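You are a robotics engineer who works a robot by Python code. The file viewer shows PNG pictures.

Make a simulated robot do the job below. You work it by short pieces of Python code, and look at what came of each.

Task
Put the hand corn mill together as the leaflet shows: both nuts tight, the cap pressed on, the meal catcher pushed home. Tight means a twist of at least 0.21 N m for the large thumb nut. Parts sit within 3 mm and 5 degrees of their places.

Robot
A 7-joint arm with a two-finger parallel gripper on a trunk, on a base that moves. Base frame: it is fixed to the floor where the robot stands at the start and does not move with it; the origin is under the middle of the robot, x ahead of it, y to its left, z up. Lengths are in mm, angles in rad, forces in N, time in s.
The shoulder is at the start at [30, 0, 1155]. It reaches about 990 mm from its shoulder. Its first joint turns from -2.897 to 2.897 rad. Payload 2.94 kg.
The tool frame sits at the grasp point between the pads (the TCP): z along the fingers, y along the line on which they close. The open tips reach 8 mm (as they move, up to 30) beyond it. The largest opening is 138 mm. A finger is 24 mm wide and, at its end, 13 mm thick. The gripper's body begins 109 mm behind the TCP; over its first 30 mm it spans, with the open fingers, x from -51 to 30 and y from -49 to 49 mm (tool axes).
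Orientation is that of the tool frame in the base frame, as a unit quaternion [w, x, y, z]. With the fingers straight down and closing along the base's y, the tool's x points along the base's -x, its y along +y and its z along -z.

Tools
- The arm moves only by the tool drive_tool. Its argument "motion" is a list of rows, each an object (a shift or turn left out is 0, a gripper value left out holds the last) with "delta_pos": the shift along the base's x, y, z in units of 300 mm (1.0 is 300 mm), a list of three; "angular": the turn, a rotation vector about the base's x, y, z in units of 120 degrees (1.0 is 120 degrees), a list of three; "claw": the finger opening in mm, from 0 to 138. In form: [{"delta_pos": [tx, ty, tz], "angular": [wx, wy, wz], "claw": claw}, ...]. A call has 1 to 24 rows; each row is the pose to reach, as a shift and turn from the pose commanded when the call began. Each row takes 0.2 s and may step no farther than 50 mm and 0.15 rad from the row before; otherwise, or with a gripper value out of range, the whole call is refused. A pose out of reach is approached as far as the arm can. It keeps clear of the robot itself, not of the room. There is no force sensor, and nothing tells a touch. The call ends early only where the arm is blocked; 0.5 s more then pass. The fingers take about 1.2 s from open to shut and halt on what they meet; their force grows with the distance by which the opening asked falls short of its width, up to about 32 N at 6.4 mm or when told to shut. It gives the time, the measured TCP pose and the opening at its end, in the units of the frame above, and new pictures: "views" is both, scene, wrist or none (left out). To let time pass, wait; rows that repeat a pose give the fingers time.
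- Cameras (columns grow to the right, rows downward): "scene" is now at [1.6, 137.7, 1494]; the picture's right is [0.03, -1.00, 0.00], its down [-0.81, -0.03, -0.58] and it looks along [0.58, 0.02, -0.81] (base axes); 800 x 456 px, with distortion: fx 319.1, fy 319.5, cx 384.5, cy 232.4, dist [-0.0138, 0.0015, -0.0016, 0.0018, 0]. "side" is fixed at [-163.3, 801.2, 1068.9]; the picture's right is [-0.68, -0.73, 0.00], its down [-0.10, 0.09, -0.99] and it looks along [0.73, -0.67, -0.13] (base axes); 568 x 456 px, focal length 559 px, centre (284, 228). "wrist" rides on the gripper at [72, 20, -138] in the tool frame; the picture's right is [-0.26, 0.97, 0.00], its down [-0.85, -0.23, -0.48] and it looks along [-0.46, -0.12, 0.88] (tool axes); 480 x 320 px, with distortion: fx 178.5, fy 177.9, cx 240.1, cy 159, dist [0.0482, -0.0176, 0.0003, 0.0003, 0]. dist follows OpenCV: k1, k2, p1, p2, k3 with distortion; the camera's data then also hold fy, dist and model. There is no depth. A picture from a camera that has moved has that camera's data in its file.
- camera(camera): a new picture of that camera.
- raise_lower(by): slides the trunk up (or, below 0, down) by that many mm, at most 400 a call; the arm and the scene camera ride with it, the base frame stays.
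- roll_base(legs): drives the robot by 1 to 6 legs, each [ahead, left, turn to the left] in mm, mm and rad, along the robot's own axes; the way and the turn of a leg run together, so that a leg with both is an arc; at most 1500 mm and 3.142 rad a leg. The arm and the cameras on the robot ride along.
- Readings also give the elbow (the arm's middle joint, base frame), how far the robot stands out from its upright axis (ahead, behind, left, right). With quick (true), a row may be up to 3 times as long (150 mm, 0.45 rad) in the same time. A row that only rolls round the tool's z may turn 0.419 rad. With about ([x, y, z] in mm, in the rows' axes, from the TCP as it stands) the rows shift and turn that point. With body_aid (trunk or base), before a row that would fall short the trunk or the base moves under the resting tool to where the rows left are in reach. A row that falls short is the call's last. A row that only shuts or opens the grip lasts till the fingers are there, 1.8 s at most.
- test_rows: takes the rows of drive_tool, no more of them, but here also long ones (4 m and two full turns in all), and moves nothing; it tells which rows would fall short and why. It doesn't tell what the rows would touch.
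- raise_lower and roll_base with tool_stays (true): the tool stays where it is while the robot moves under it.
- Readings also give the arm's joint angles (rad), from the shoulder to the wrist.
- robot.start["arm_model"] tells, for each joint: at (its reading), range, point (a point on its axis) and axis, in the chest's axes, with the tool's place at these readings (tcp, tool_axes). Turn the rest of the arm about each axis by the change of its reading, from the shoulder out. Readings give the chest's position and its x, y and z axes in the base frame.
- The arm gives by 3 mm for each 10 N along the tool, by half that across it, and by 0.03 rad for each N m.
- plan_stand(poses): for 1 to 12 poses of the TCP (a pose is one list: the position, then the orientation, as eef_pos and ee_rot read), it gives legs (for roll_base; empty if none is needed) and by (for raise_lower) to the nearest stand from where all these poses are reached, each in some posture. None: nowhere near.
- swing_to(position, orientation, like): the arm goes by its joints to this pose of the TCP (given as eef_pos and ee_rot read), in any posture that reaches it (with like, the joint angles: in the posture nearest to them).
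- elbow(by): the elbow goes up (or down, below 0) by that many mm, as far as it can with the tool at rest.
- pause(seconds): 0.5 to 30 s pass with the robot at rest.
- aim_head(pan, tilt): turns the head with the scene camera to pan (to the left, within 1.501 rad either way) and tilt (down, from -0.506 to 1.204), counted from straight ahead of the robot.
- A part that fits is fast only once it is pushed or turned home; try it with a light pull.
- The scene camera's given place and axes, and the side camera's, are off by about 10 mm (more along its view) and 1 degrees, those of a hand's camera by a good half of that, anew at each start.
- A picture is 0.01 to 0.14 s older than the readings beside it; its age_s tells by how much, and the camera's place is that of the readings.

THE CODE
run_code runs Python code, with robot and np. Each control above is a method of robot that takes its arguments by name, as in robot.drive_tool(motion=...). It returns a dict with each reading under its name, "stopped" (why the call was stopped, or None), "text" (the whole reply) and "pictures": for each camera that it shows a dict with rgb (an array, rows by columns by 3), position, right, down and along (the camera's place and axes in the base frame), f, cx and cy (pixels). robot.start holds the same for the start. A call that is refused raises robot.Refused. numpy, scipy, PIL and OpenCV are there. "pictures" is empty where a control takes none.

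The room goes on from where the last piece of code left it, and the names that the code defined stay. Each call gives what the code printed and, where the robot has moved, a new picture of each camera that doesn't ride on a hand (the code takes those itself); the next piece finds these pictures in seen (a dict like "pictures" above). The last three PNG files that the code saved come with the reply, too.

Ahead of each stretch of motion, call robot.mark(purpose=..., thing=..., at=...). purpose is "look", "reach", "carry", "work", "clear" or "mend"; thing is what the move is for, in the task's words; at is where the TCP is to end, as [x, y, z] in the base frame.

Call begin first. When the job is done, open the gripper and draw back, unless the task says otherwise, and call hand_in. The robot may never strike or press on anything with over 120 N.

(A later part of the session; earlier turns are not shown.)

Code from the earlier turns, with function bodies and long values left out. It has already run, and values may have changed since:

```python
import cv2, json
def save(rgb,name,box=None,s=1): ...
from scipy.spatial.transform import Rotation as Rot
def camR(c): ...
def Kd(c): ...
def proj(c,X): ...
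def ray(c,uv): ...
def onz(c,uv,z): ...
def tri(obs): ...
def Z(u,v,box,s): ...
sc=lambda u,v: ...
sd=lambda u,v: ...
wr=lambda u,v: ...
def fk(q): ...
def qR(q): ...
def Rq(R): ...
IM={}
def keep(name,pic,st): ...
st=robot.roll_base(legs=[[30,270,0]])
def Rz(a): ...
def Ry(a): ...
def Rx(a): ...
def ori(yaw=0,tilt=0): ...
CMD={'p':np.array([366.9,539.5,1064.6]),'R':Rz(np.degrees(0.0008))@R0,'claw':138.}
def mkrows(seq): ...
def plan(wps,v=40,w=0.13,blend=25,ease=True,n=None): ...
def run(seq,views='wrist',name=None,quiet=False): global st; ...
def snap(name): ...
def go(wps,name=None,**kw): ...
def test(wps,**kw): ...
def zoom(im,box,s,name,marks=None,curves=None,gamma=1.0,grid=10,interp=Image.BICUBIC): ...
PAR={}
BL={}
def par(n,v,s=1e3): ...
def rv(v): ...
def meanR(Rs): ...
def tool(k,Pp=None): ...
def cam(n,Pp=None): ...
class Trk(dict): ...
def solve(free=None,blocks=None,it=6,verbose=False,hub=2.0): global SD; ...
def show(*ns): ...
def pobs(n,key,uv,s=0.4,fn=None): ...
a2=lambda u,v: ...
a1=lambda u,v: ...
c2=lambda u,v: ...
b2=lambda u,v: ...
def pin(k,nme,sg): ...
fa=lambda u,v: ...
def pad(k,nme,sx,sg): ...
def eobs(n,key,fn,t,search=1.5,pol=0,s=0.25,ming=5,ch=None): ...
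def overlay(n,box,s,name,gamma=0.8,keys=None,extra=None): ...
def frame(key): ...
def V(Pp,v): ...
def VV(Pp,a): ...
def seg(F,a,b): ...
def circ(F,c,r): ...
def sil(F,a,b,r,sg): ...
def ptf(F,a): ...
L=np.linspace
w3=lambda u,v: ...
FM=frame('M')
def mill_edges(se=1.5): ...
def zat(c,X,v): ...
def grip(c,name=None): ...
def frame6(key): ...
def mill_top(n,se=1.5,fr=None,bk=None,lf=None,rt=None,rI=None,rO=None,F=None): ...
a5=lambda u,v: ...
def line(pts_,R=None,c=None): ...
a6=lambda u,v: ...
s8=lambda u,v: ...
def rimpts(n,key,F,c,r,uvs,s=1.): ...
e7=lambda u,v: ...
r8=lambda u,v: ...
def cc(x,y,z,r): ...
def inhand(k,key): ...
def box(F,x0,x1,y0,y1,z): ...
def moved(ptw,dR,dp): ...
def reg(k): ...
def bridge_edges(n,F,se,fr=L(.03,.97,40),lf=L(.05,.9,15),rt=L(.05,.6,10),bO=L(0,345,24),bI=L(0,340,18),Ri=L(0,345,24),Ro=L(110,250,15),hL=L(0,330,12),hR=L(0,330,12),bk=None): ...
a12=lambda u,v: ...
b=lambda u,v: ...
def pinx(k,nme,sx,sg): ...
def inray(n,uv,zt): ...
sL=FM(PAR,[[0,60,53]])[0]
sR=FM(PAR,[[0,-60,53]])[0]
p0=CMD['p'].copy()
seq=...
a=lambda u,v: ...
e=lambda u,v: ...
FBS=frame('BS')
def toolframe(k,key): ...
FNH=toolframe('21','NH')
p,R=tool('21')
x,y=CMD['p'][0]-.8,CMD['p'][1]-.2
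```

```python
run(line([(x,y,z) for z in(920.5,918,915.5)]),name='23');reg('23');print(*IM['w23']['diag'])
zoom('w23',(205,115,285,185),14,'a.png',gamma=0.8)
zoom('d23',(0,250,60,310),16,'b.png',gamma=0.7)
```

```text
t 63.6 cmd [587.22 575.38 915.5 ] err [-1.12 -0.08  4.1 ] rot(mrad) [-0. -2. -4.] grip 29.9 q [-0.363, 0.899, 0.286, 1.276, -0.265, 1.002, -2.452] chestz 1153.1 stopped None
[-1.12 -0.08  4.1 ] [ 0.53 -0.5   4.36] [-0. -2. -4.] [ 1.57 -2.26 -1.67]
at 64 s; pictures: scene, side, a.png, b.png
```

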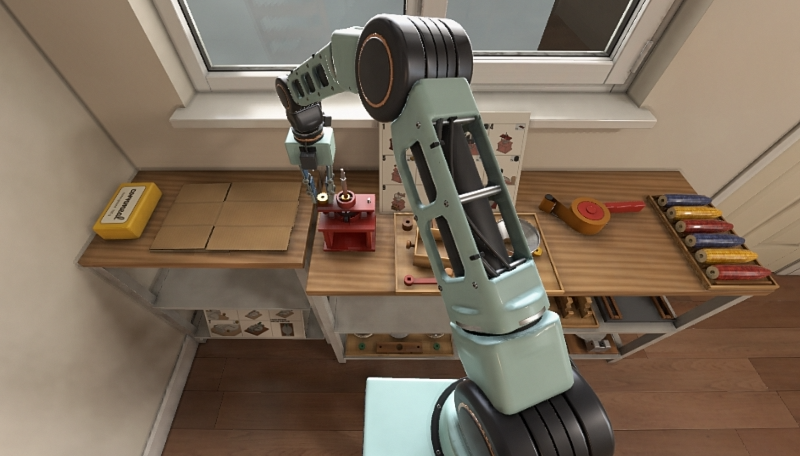

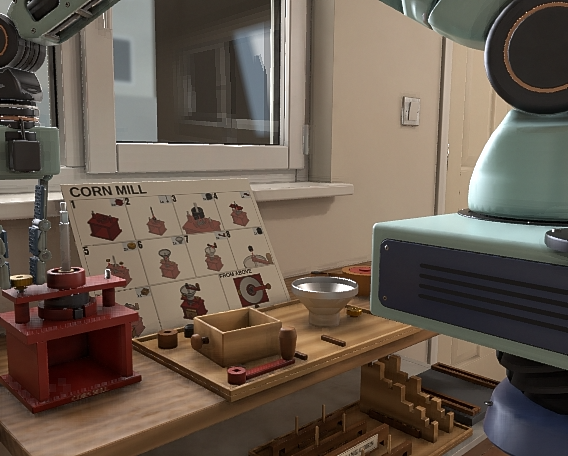

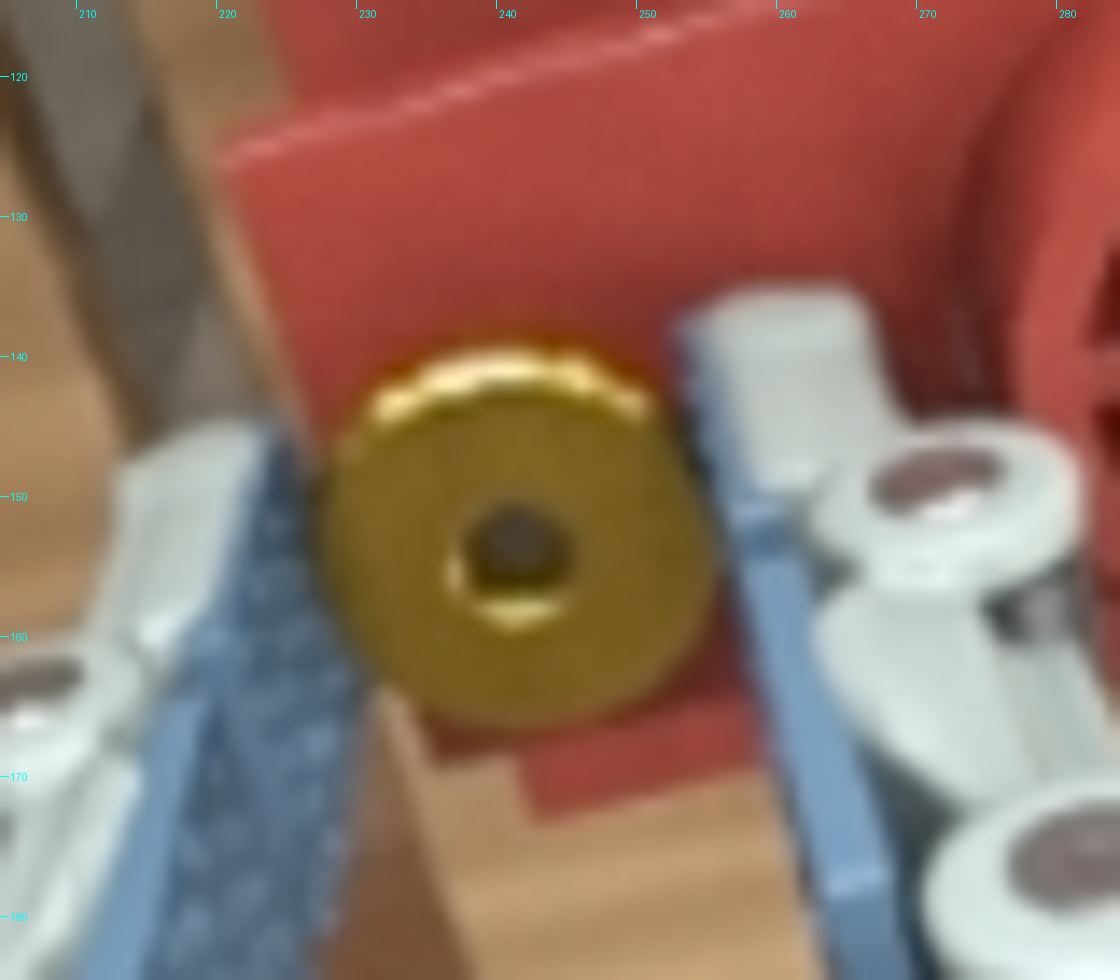

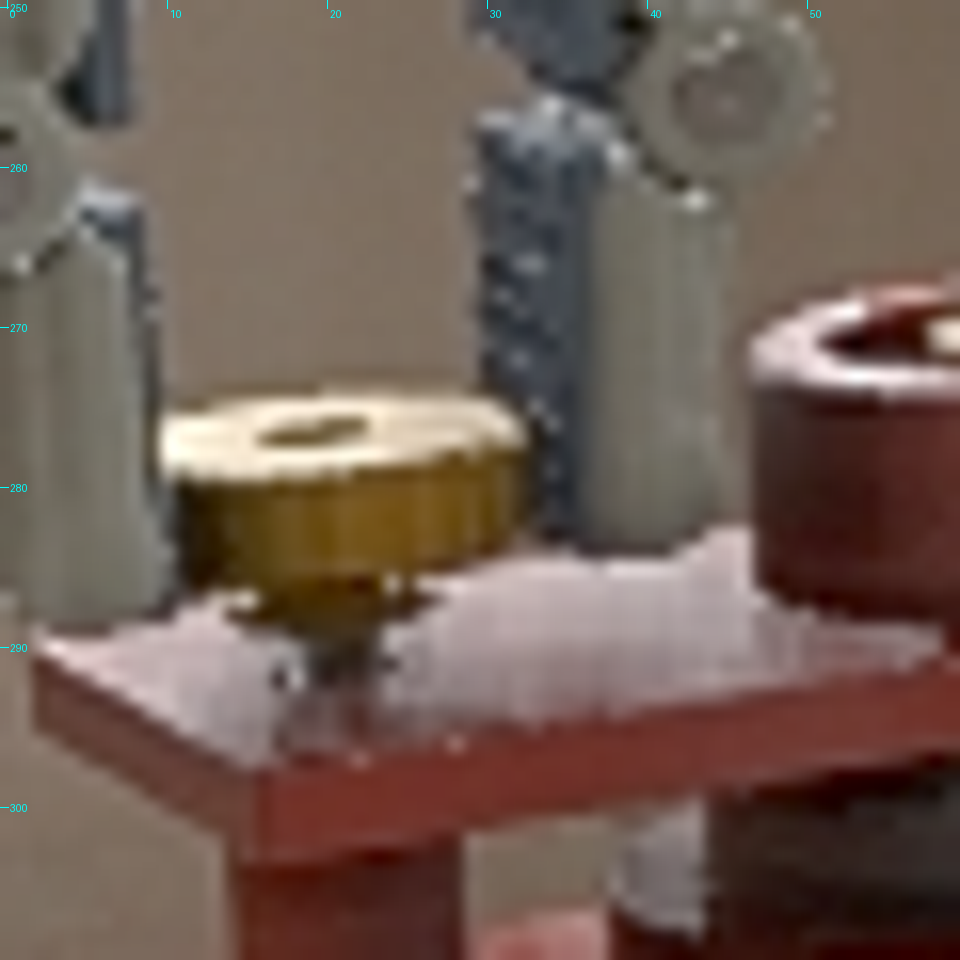

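```python
def turn(axis,off,yaw0,yaw1,z0,z1,step=8.2,name=None):
    n=int(np.ceil(abs(yaw1-yaw0)/step));seq=[]
    for i in range(1,n+1):
        R=ori(yaw0+(yaw1-yaw0)*i/n);p=np.array([*axis,0.])-R@np.array([*off,0]);p[2]=z0+(z1-z0)*i/n
        seq.append((p,R,CMD['claw']))
    run(seq,name=name,views='wrist' if name else 'none')
    if name: reg(name);print(*IM['w'+name]['diag'])
    print([l for l in st['text'].split('\n') if 'allow' in l], 'meas z',st['eef_pos'][2])
offN=(1.7,0)
axL=(CMD['p']+CMD['R']@np.array([*offN,0]))[:2];print(axL)
robot.mark(purpose='work',thing='first thumb nut',at=[*axL,914])
turn(axL,offN,180,20,916.3,915,name='24')
zoom('w24',(205,115,285,185),14,'a.png',gamma=0.8)
zoom('d24',(0,250,60,310),16,'b.png',gamma=0.7)
```

```text
[588.92 575.38]
t 68.0 cmd [590.52 575.96 915.  ] err [-0.32 -0.26  2.9 ] rot(mrad) [3.94 0.69 2.59] grip 29.9 q [-0.705, 0.915, -0.311, 1.26, 0.293, 1.011, 0.002] chestz 1155.6 stopped None
[-0.32 -0.26  2.9 ] [-0.98 -0.65  4.07] [3.94 0.69 2.59] [0.79 2.6  1.7 ]
["joints allow a turn about the tool's z of: [3.316, -3.665]"] meas z 917.9
at 68 s; pictures: scene, side, a.png, b.png
```

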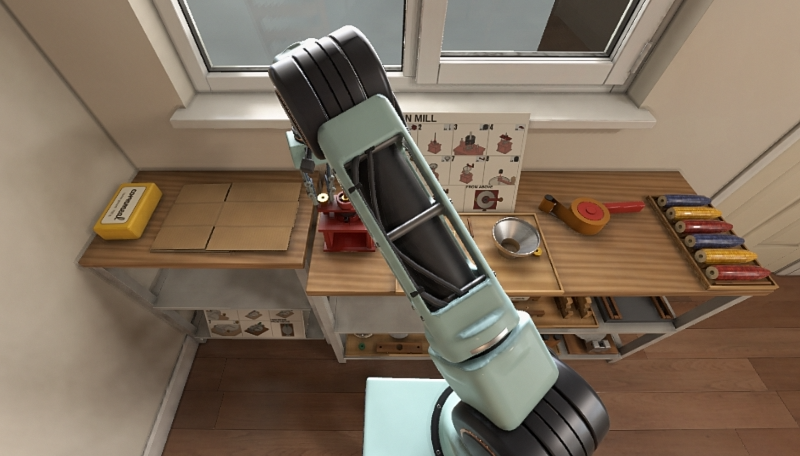

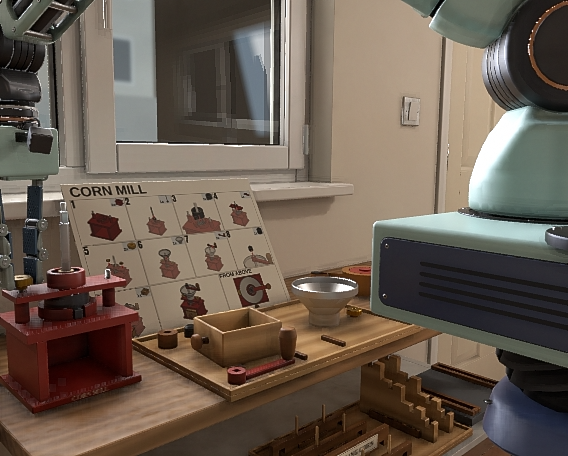

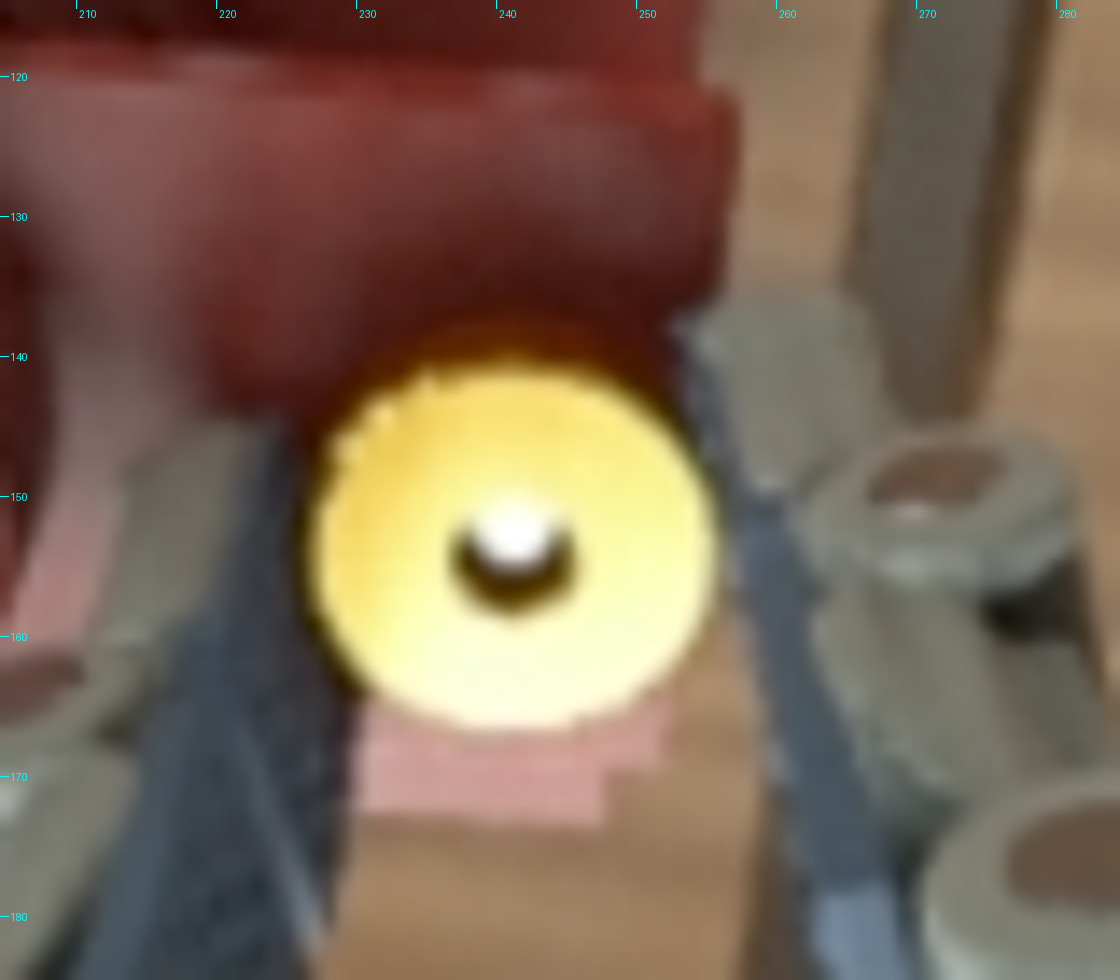

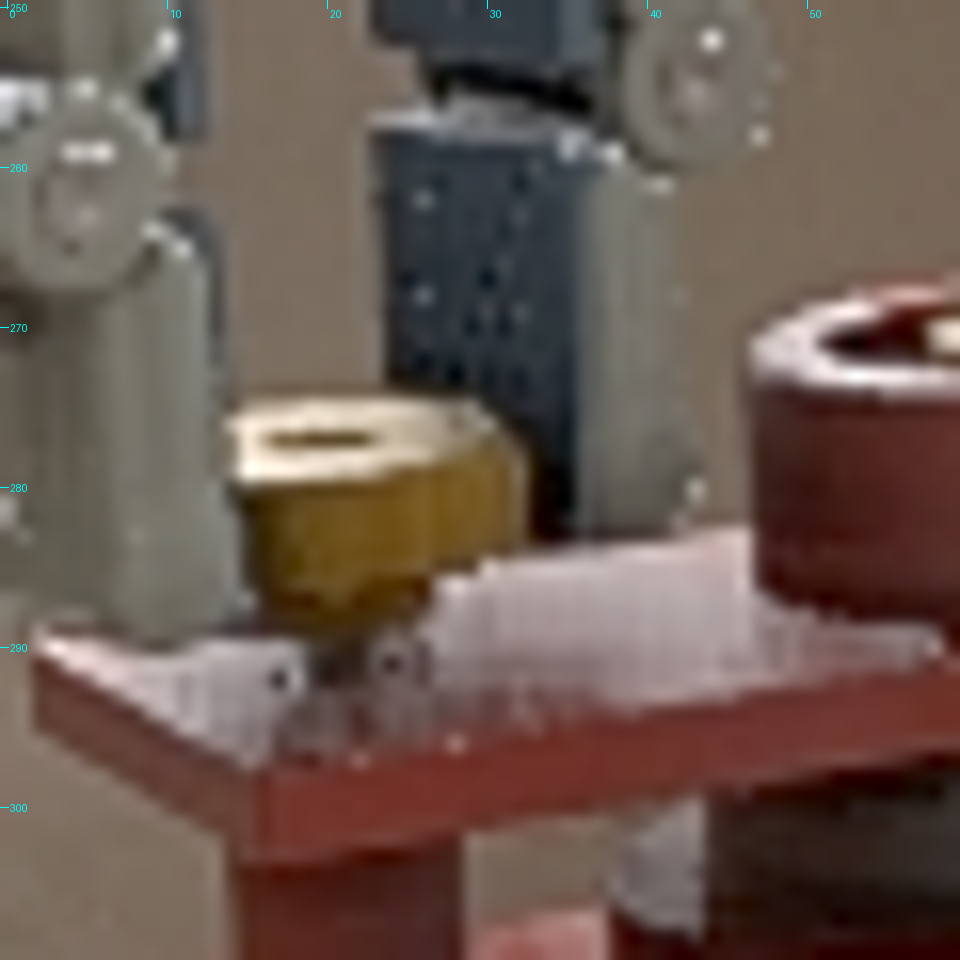

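```python
turn(axL,offN,20,-155,915.2,914.8,name='25')
zoom('w25',(205,115,285,185),14,'a.png',gamma=0.8)
zoom('d25',(0,250,60,310),16,'b.png',gamma=0.7)
```

```text
t 72.6 cmd [587.38 574.66 914.8 ] err [-1.18  0.24  3.5 ] rot(mrad) [ 6.29 -0.65  5.13] grip 29.7 q [-1.016, 1.091, -0.915, 1.283, 0.873, 1.173, 2.744] chestz 1157.5 stopped None
[-1.18  0.24  3.5 ] [-0.04  0.08  2.67] [ 6.29 -0.65  5.13] [ 5.64 -3.16  4.55]
["joints allow a turn about the tool's z of: [0.349, -6.283]"] meas z 918.3
at 73 s; pictures: scene, side, a.png, b.png
```

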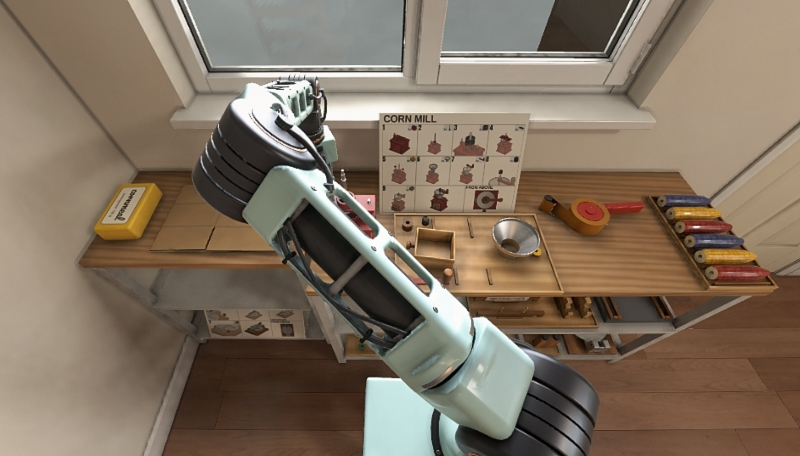

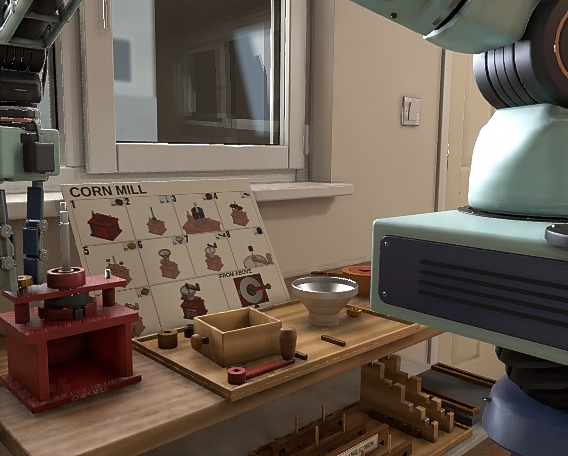

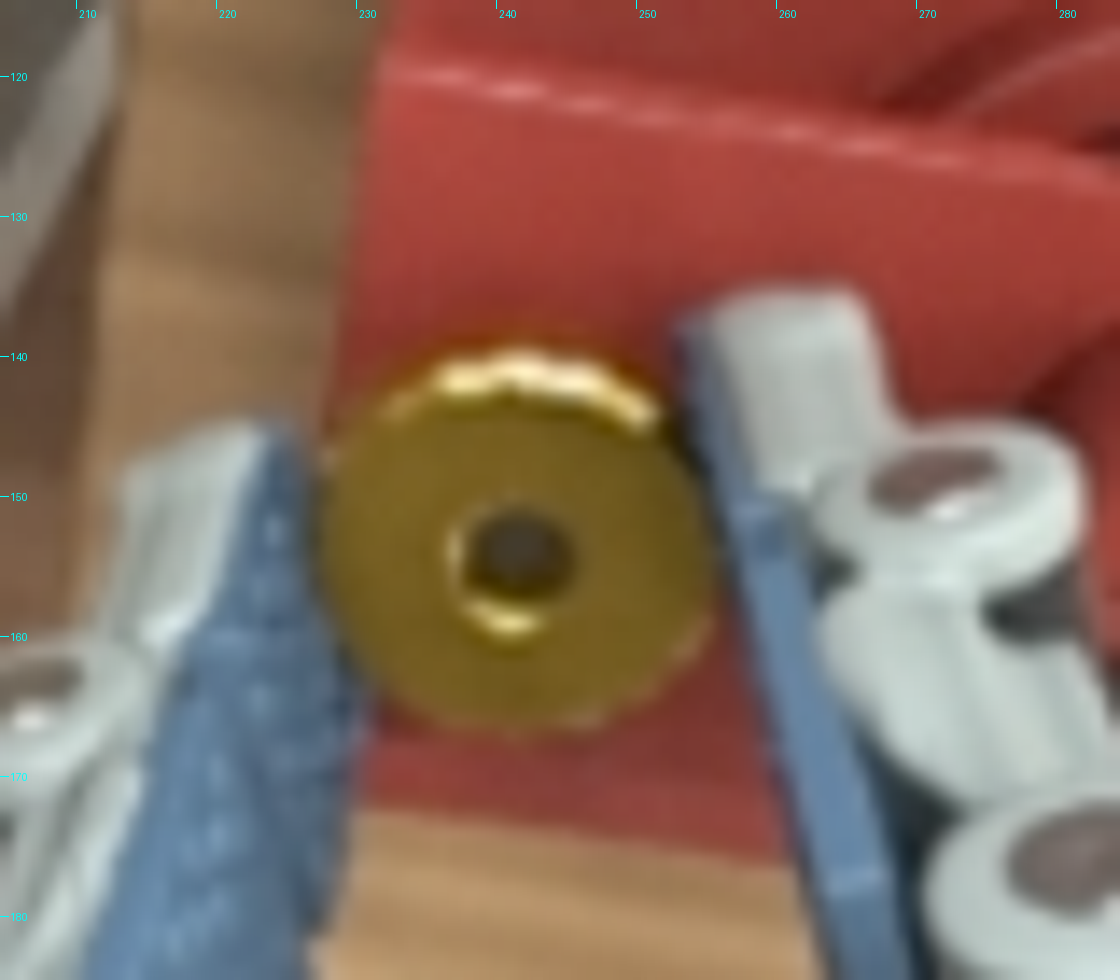

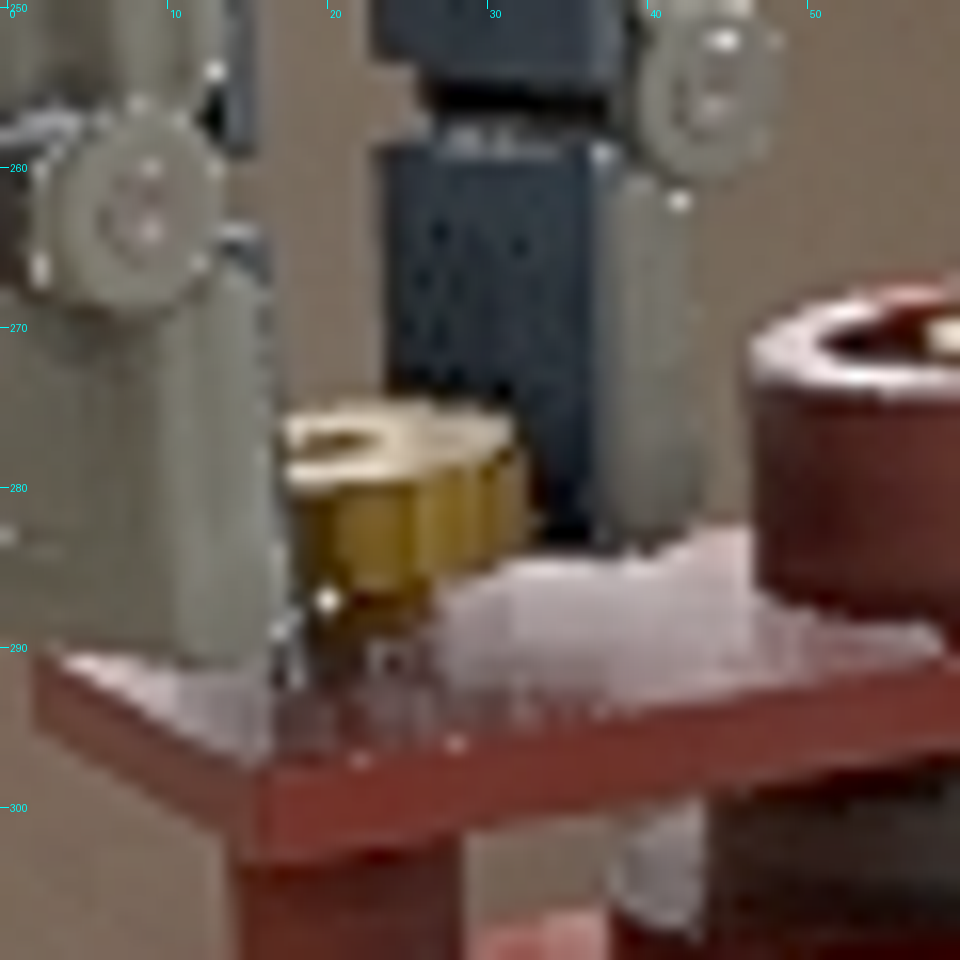

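```python
def mkrows(seq):
    rows=[];prev=np.zeros(3)
    for p,R,c in seq:
        v=Rot.from_matrix(R@CMD['R'].T).as_rotvec();a_=np.linalg.norm(v)
        if a_>1e-6:
            cands=[v/a_*(a_+2*np.pi*k) for k in(-1,0,1)];v=min(cands,key=lambda u:np.linalg.norm(u-prev))
        prev=v
        d={'delta_pos':[float(x) for x in (p-CMD['p'])/300],'angular':[float(x) for x in v/np.radians(120)]}
        if c is not None: d['claw']=float(c)
        rows.append(d)
    return rows
def roll(p,yaw0,yaw1,c,step=23):
    n=int(np.ceil(abs(yaw1-yaw0)/step))
    return [(np.array(p,float),ori(yaw0+(yaw1-yaw0)*i/n),c) for i in range(1,n+1)]
axL=np.array([588.4,575.5])
p0=CMD['p'].copy()
seq=line([(*p0[:2],918.8)],c=0)+line([(*p0[:2],918.8)],c=35.5)+line([(*axL,925),(*axL,935)],c=35.5)+roll((*axL,935),-155,185,35.5)
print(len(seq),robot.test_rows(motion=mkrows(seq))['text'])
run(seq,name='26');reg('26');print(*IM['w26']['diag']);print(st['text'])
zoom('w26',(205,115,285,185),14,'a.png',gamma=0.8)
zoom('d26',(0,250,60,310),16,'b.png',gamma=0.7)
```

```text
19 every row is in reach
t 77.3 cmd [588.4 575.5 935. ] err [ 0.6 -1.3  0.5] rot(mrad) [ 0.09 -2.    4.76] grip 35.7 q [-0.361, 0.881, 0.286, 1.265, -0.258, 1.03, -2.553] chestz 1154.1 stopped None
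[ 0.6 -1.3  0.5] [ 1.38 -0.11 -0.35] [ 0.09 -2.    4.76] [-1.51 -1.99  5.78]
time: 77.3
eef_pos: [589.0, 574.2, 935.5]
ee_rot: [0.0, 0.999, 0.046, 0.001]
gripper_width: 35.7
joint angles: [-0.361, 0.881, 0.286, 1.265, -0.258, 1.03, -2.553]
elbow: [335.3, 380.6, 1358.4]
joints allow a turn about the tool's z of: [6.283, -0.698]
trunk travel left (down, up): [-375.0, 79.0]
robot x, y, heading: [30.9, 268.4, -0.005]
stands out: [656.0, 283.0, 358.0, 283.0]
chest position: [30.7, 267.5, 1154.1]
chest axes: [[1.0, -0.0015, 0.0001], [0.0015, 1.0, 0.0], [-0.0001, 0.0, 1.0]]
head pan, tilt: [0.033, 0.948]
at 77 s; pictures: scene, side, a.png, b.png
```

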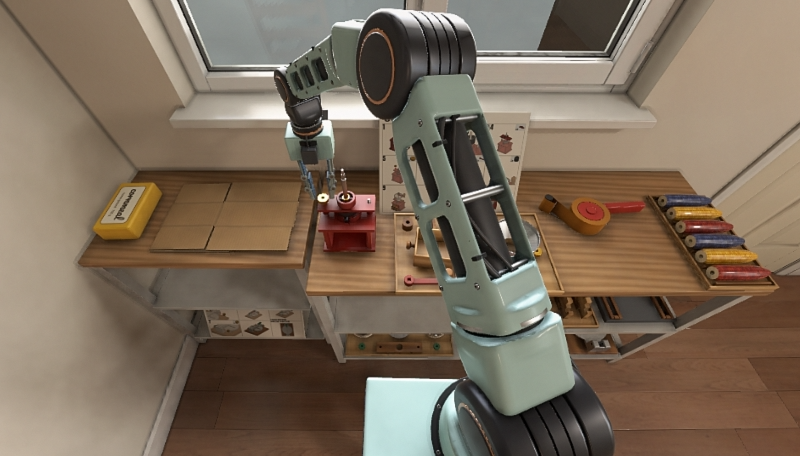

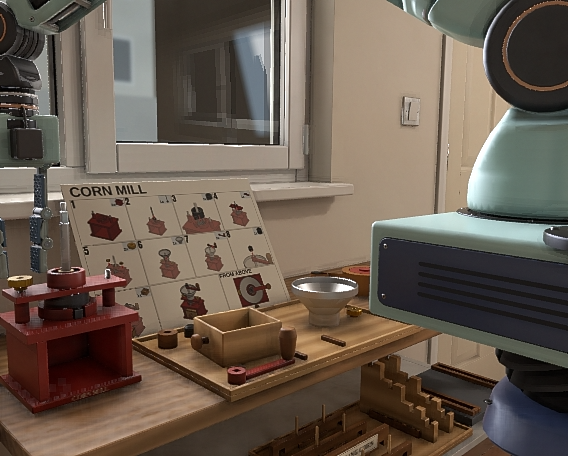

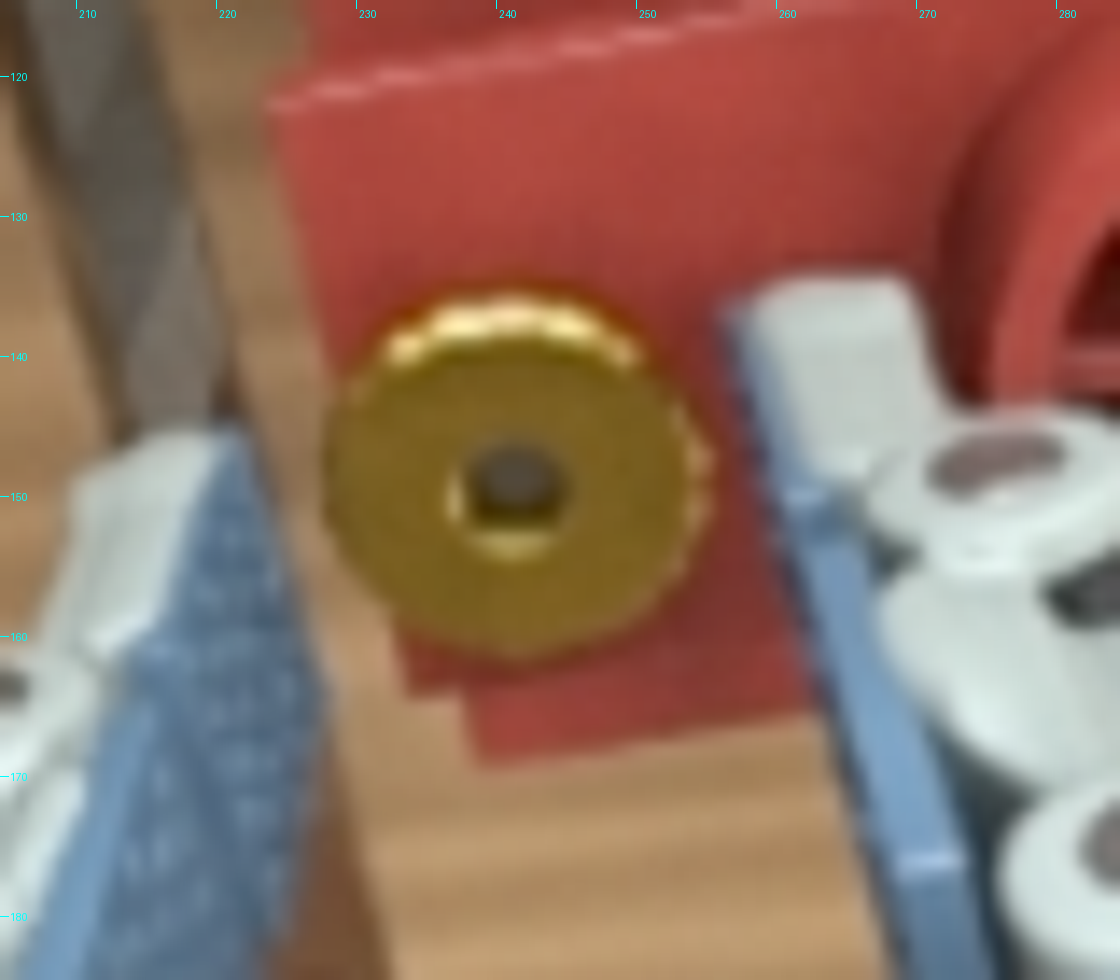

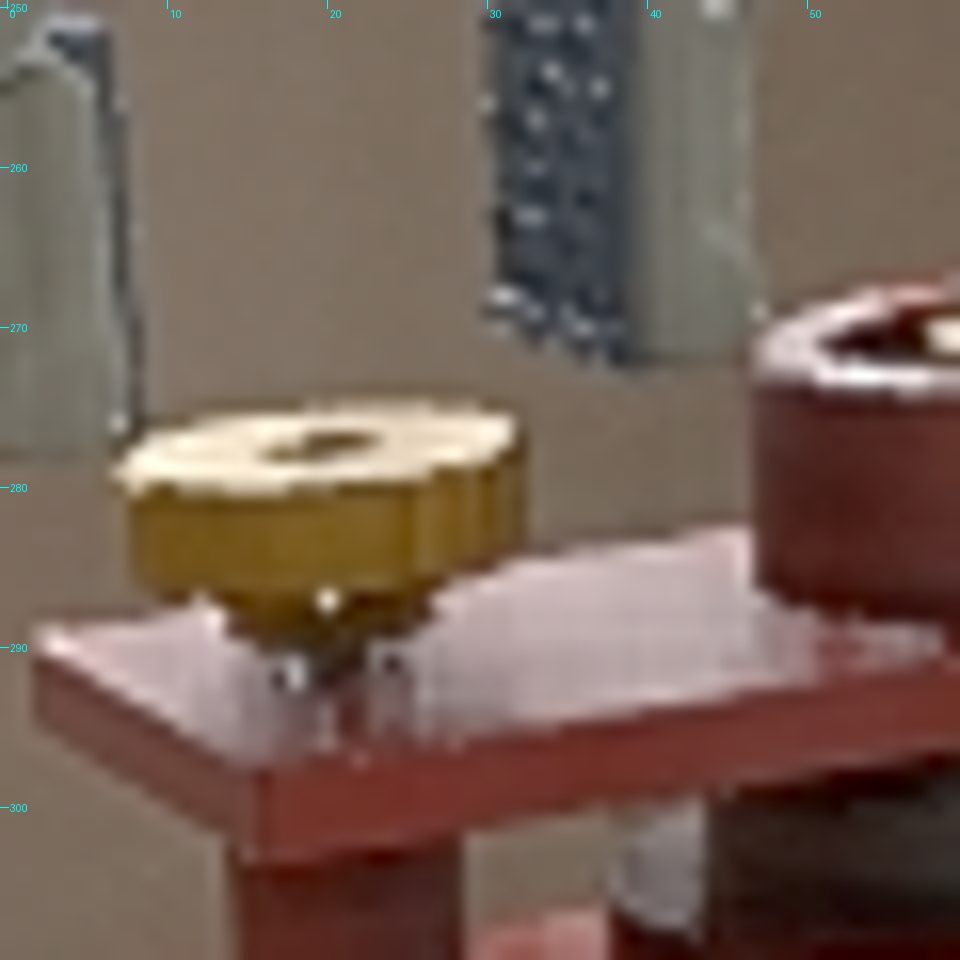

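```python
def nutz(k,side=1,z0=900.5,arcs=(L(-60,40,12),L(120,215,12))):
    key='NZ'+k;par(key,[*FM(PAR,[[0,60*side,0]])[0][:2],z0,0],np.array([.05,.05,3,.01]));F=frame(key);bl=[]
    for se in(1.8,1.):
        for i,t in enumerate(arcs): eobs('d'+k,'nz%d'%i,circ(F,(0,0,0),14.2),t,search=se,ch=[.3,.4,.3])
        bl=[b for b in BL if b[0]=='d'+k and str(b[1]).startswith('nz')]
        solve(free=[key],blocks=bl,it=3)
    for b in bl: del BL[b]
    return PAR[key][2]
for k,z0 in(('22',904),('23',901.6),('26',900.5)): print(k,nutz(k,z0=z0))
z=PAR['NZ26'][2];p,R=tool('26')
print('nut in tool',inray('w26',Z(514,493,(205,115),14),p[2]-z), 'tcp',p)
```

```text
22 903.3087109346096
23 900.7464363777062
26 899.664942771312
nut in tool [-1.57 -0.76 35.44] tcp [589.24 574.83 935.1 ]
at 77 s; pictures: none, as the robot has not moved
```

```python
ref=cv2.cvtColor(np.asarray(IM['d0']['rgb']).astype(np.uint8),cv2.COLOR_RGB2GRAY).astype(np.float32)
def millshift(n):
    g=cv2.cvtColor(np.asarray(IM[n]['rgb']).astype(np.uint8),cv2.COLOR_RGB2GRAY).astype(np.float32);o=[]
    for (u0,v0,u1,v1) in((10,395,50,420),(120,365,150,392)):
        Wm=np.eye(2,3,dtype=np.float32);Wm[:,2]=(u0,v0)
        try: cv2.findTransformECC(ref[v0:v1,u0:u1],g,Wm,cv2.MOTION_TRANSLATION,(3,50,1e-5),None,3);o+=list(Wm[:,2]-(u0,v0))
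        except cv2.error: o+=[99,99]
    return np.array(o)
print(millshift('d26'))
pa=np.array([587.6,575.6])
run(line([(*pa,928),(*pa,920),(*pa,918.2)],c=35.5)+line([(*pa,918.2)],c=0),name='27');reg('27')
p,R=tool('27');zoom('w27',(205,115,285,185),14,'a.png',gamma=0.8)
axL=np.array([588.0,575.5])
run(line([(*axL,916.8)])+roll((*axL,916.8),185,15,0,step=19),name='28');print(millshift('d28'))
if np.abs(millshift('d28')).max()<1:
    run(roll((*axL,916.8),15,-155,0,step=19),name='29');print(millshift('d29'))
    zoom('d29',(0,250,60,310),16,'b.png',gamma=0.7)
    zoom('w29',(205,115,285,185),14,'c.png',gamma=0.8)
```

```text
[-0.01 -0.05 -0.   -0.02]
t 78.8 cmd [587.6 575.6 918.2] err [ 1.4 -0.2 -0.8] rot(mrad) [-0.09  2.   -1.23] grip 28.8 q [-0.365, 0.908, 0.283, 1.272, -0.264, 0.998, -2.543] chestz 1154.0 stopped None
t 81.2 cmd [588.  575.5 916.8] err [-0.3 -1.5  0.4] rot(mrad) [ 6.21 -1.2  -5.15] grip 28.8 q [-0.75, 0.918, -0.382, 1.279, 0.36, 1.009, 0.058] chestz 1153.1 stopped None
[-0.05 -0.07 -0.   -0.03]
t 83.5 cmd [588.  575.5 916.8] err [ 1.   1.4 -1. ] rot(mrad) [ 0.87 -3.9  -5.07] grip 28.8 q [-1.023, 1.1, -0.932, 1.278, 0.883, 1.18, 2.752] chestz 1154.0 stopped None
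[-0.07 -0.1  -0.   -0.  ]
at 83 s; pictures: scene, side, a.png, b.png, c.png
```

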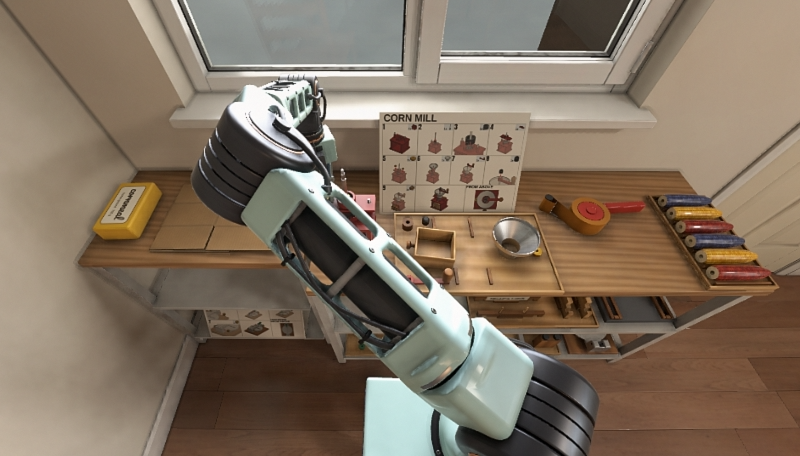

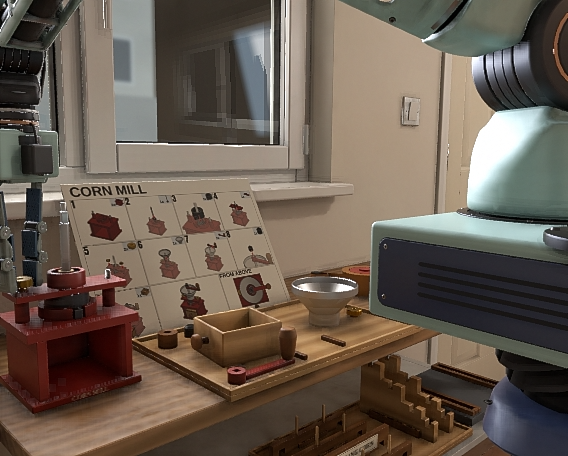

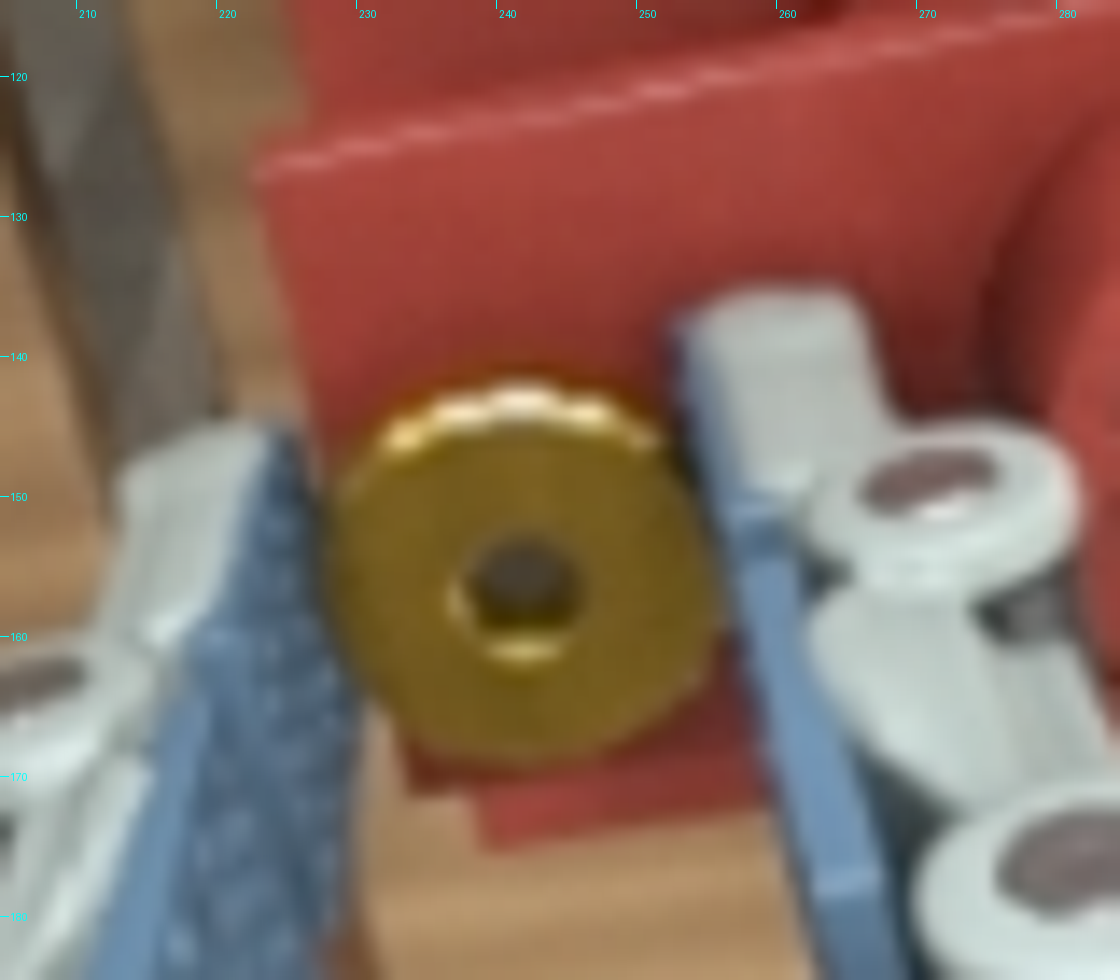

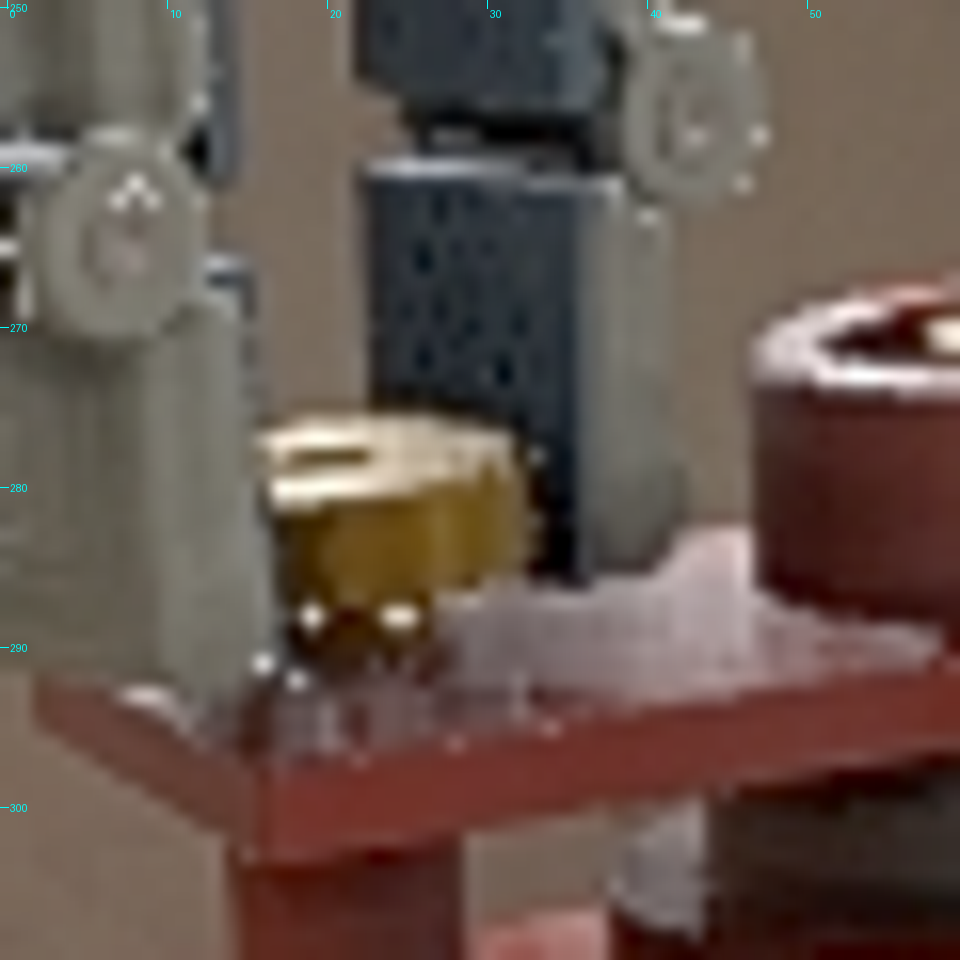

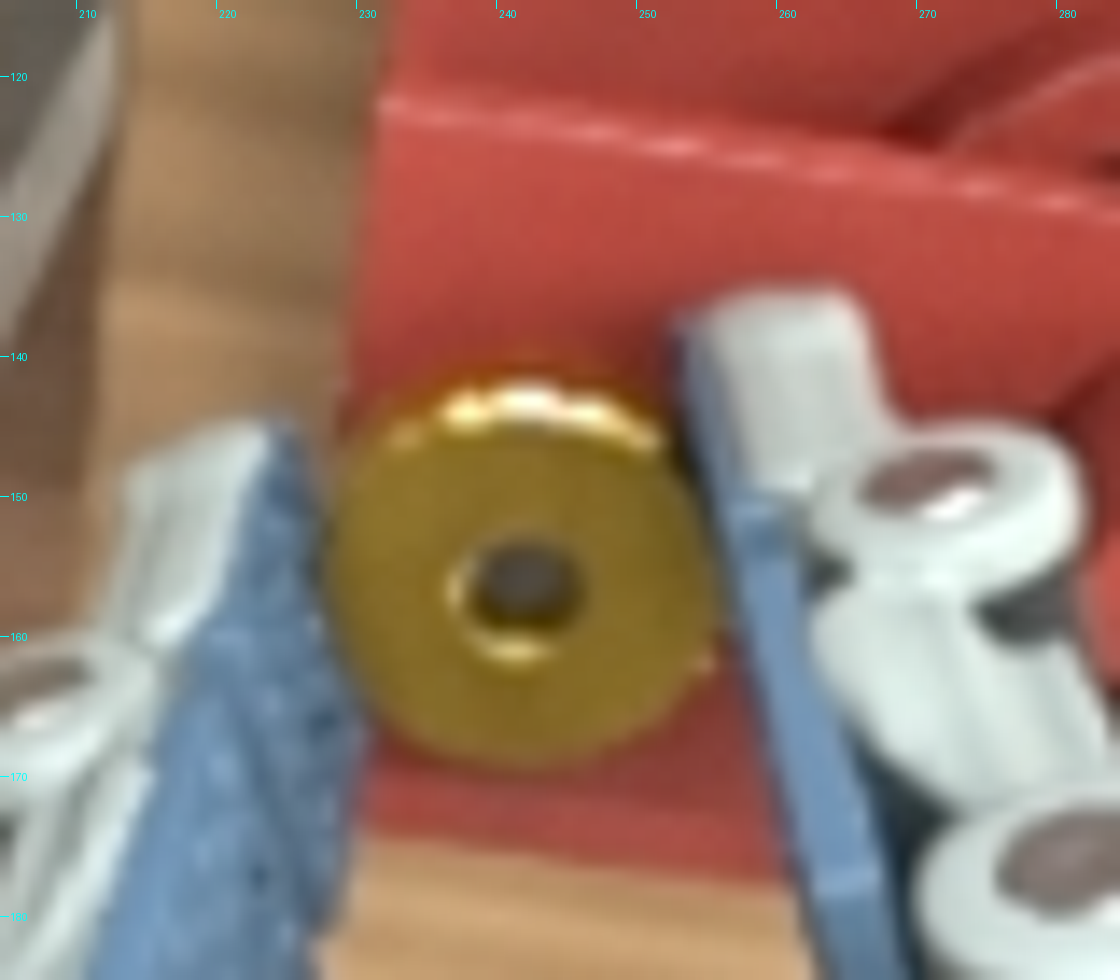

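```python
def rewind(ax,pa,zc,zn,y0,y1,name,side=1):
    p0=CMD['p'].copy()
    seq=line([(*p0[:2],zc)],c=35.5)+line([(*p0[:2],zc)],c=35.5)[:0]+line([(*ax,zc+7),(*ax,935)],c=35.5)+roll((*ax,935),y0,y1,35.5)
    seq=[(p0,CMD['R'].copy(),35.5)]+seq[1:]
    run(seq,name=name);reg(name)
    z=nutz(name,side,z0=zn);print('nut top',z);return z
def regrip(pa,z):
    run(line([(*pa,928),(*pa,z+2),(*pa,z)],c=35.5)+line([(*pa,z)],c=0),views='none')
z=rewind(axL,pa,917,898.5,-155,185,'30')
regrip(pa,z+18.8)
zt=z+17.6
run(line([(*axL,zt)])+roll((*axL,zt),185,15,0,step=19),name='31');print(millshift('d31'))
if np.abs(millshift('d31')).max()<1:
    run(roll((*axL,zt),15,-155,0,step=19),name='32');print(millshift('d32'))
    zoom('d30',(0,250,60,310),16,'a.png',gamma=0.7)
    zoom('d32',(0,250,60,310),16,'b.png',gamma=0.7)
    zoom('w32',(205,115,285,185),14,'c.png',gamma=0.8)
```

```text
t 87.7 cmd [588.  575.5 935. ] err [ 0.7  1.  -1.1] rot(mrad) [-1.82 -4.08 -1.23] grip 35.1 q [-0.368, 0.88, 0.279, 1.265, -0.255, 1.028, -2.548] chestz 1154.3 stopped None
nut top 898.5430969009448
t 89.3 cmd [587.6  575.6  917.34] err [ 0.6   0.8  -2.14] rot(mrad) [-1.82 -4.08  0.76] grip 29.9 q [-0.37, 0.906, 0.276, 1.276, -0.262, 0.995, -2.545] chestz 1154.3 stopped None
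t 91.9 cmd [588.   575.5  916.14] err [-0.1   0.4  -1.04] rot(mrad) [ 0.    0.   -5.15] grip 29.9 q [-0.752, 0.927, -0.387, 1.276, 0.368, 1.009, 0.049] chestz 1155.4 stopped None
[-0.07 -0.07 -0.01 -0.02]
t 94.7 cmd [588.   575.5  916.14] err [ 0.3  -0.4  -1.64] rot(mrad) [ 4.34 -1.09 -0.73] grip 29.9 q [-1.026, 1.108, -0.948, 1.278, 0.902, 1.19, 2.738] chestz 1154.7 stopped None
[-0.09 -0.1   0.02 -0.06]
at 95 s; pictures: scene, side, a.png, b.png, c.png
```

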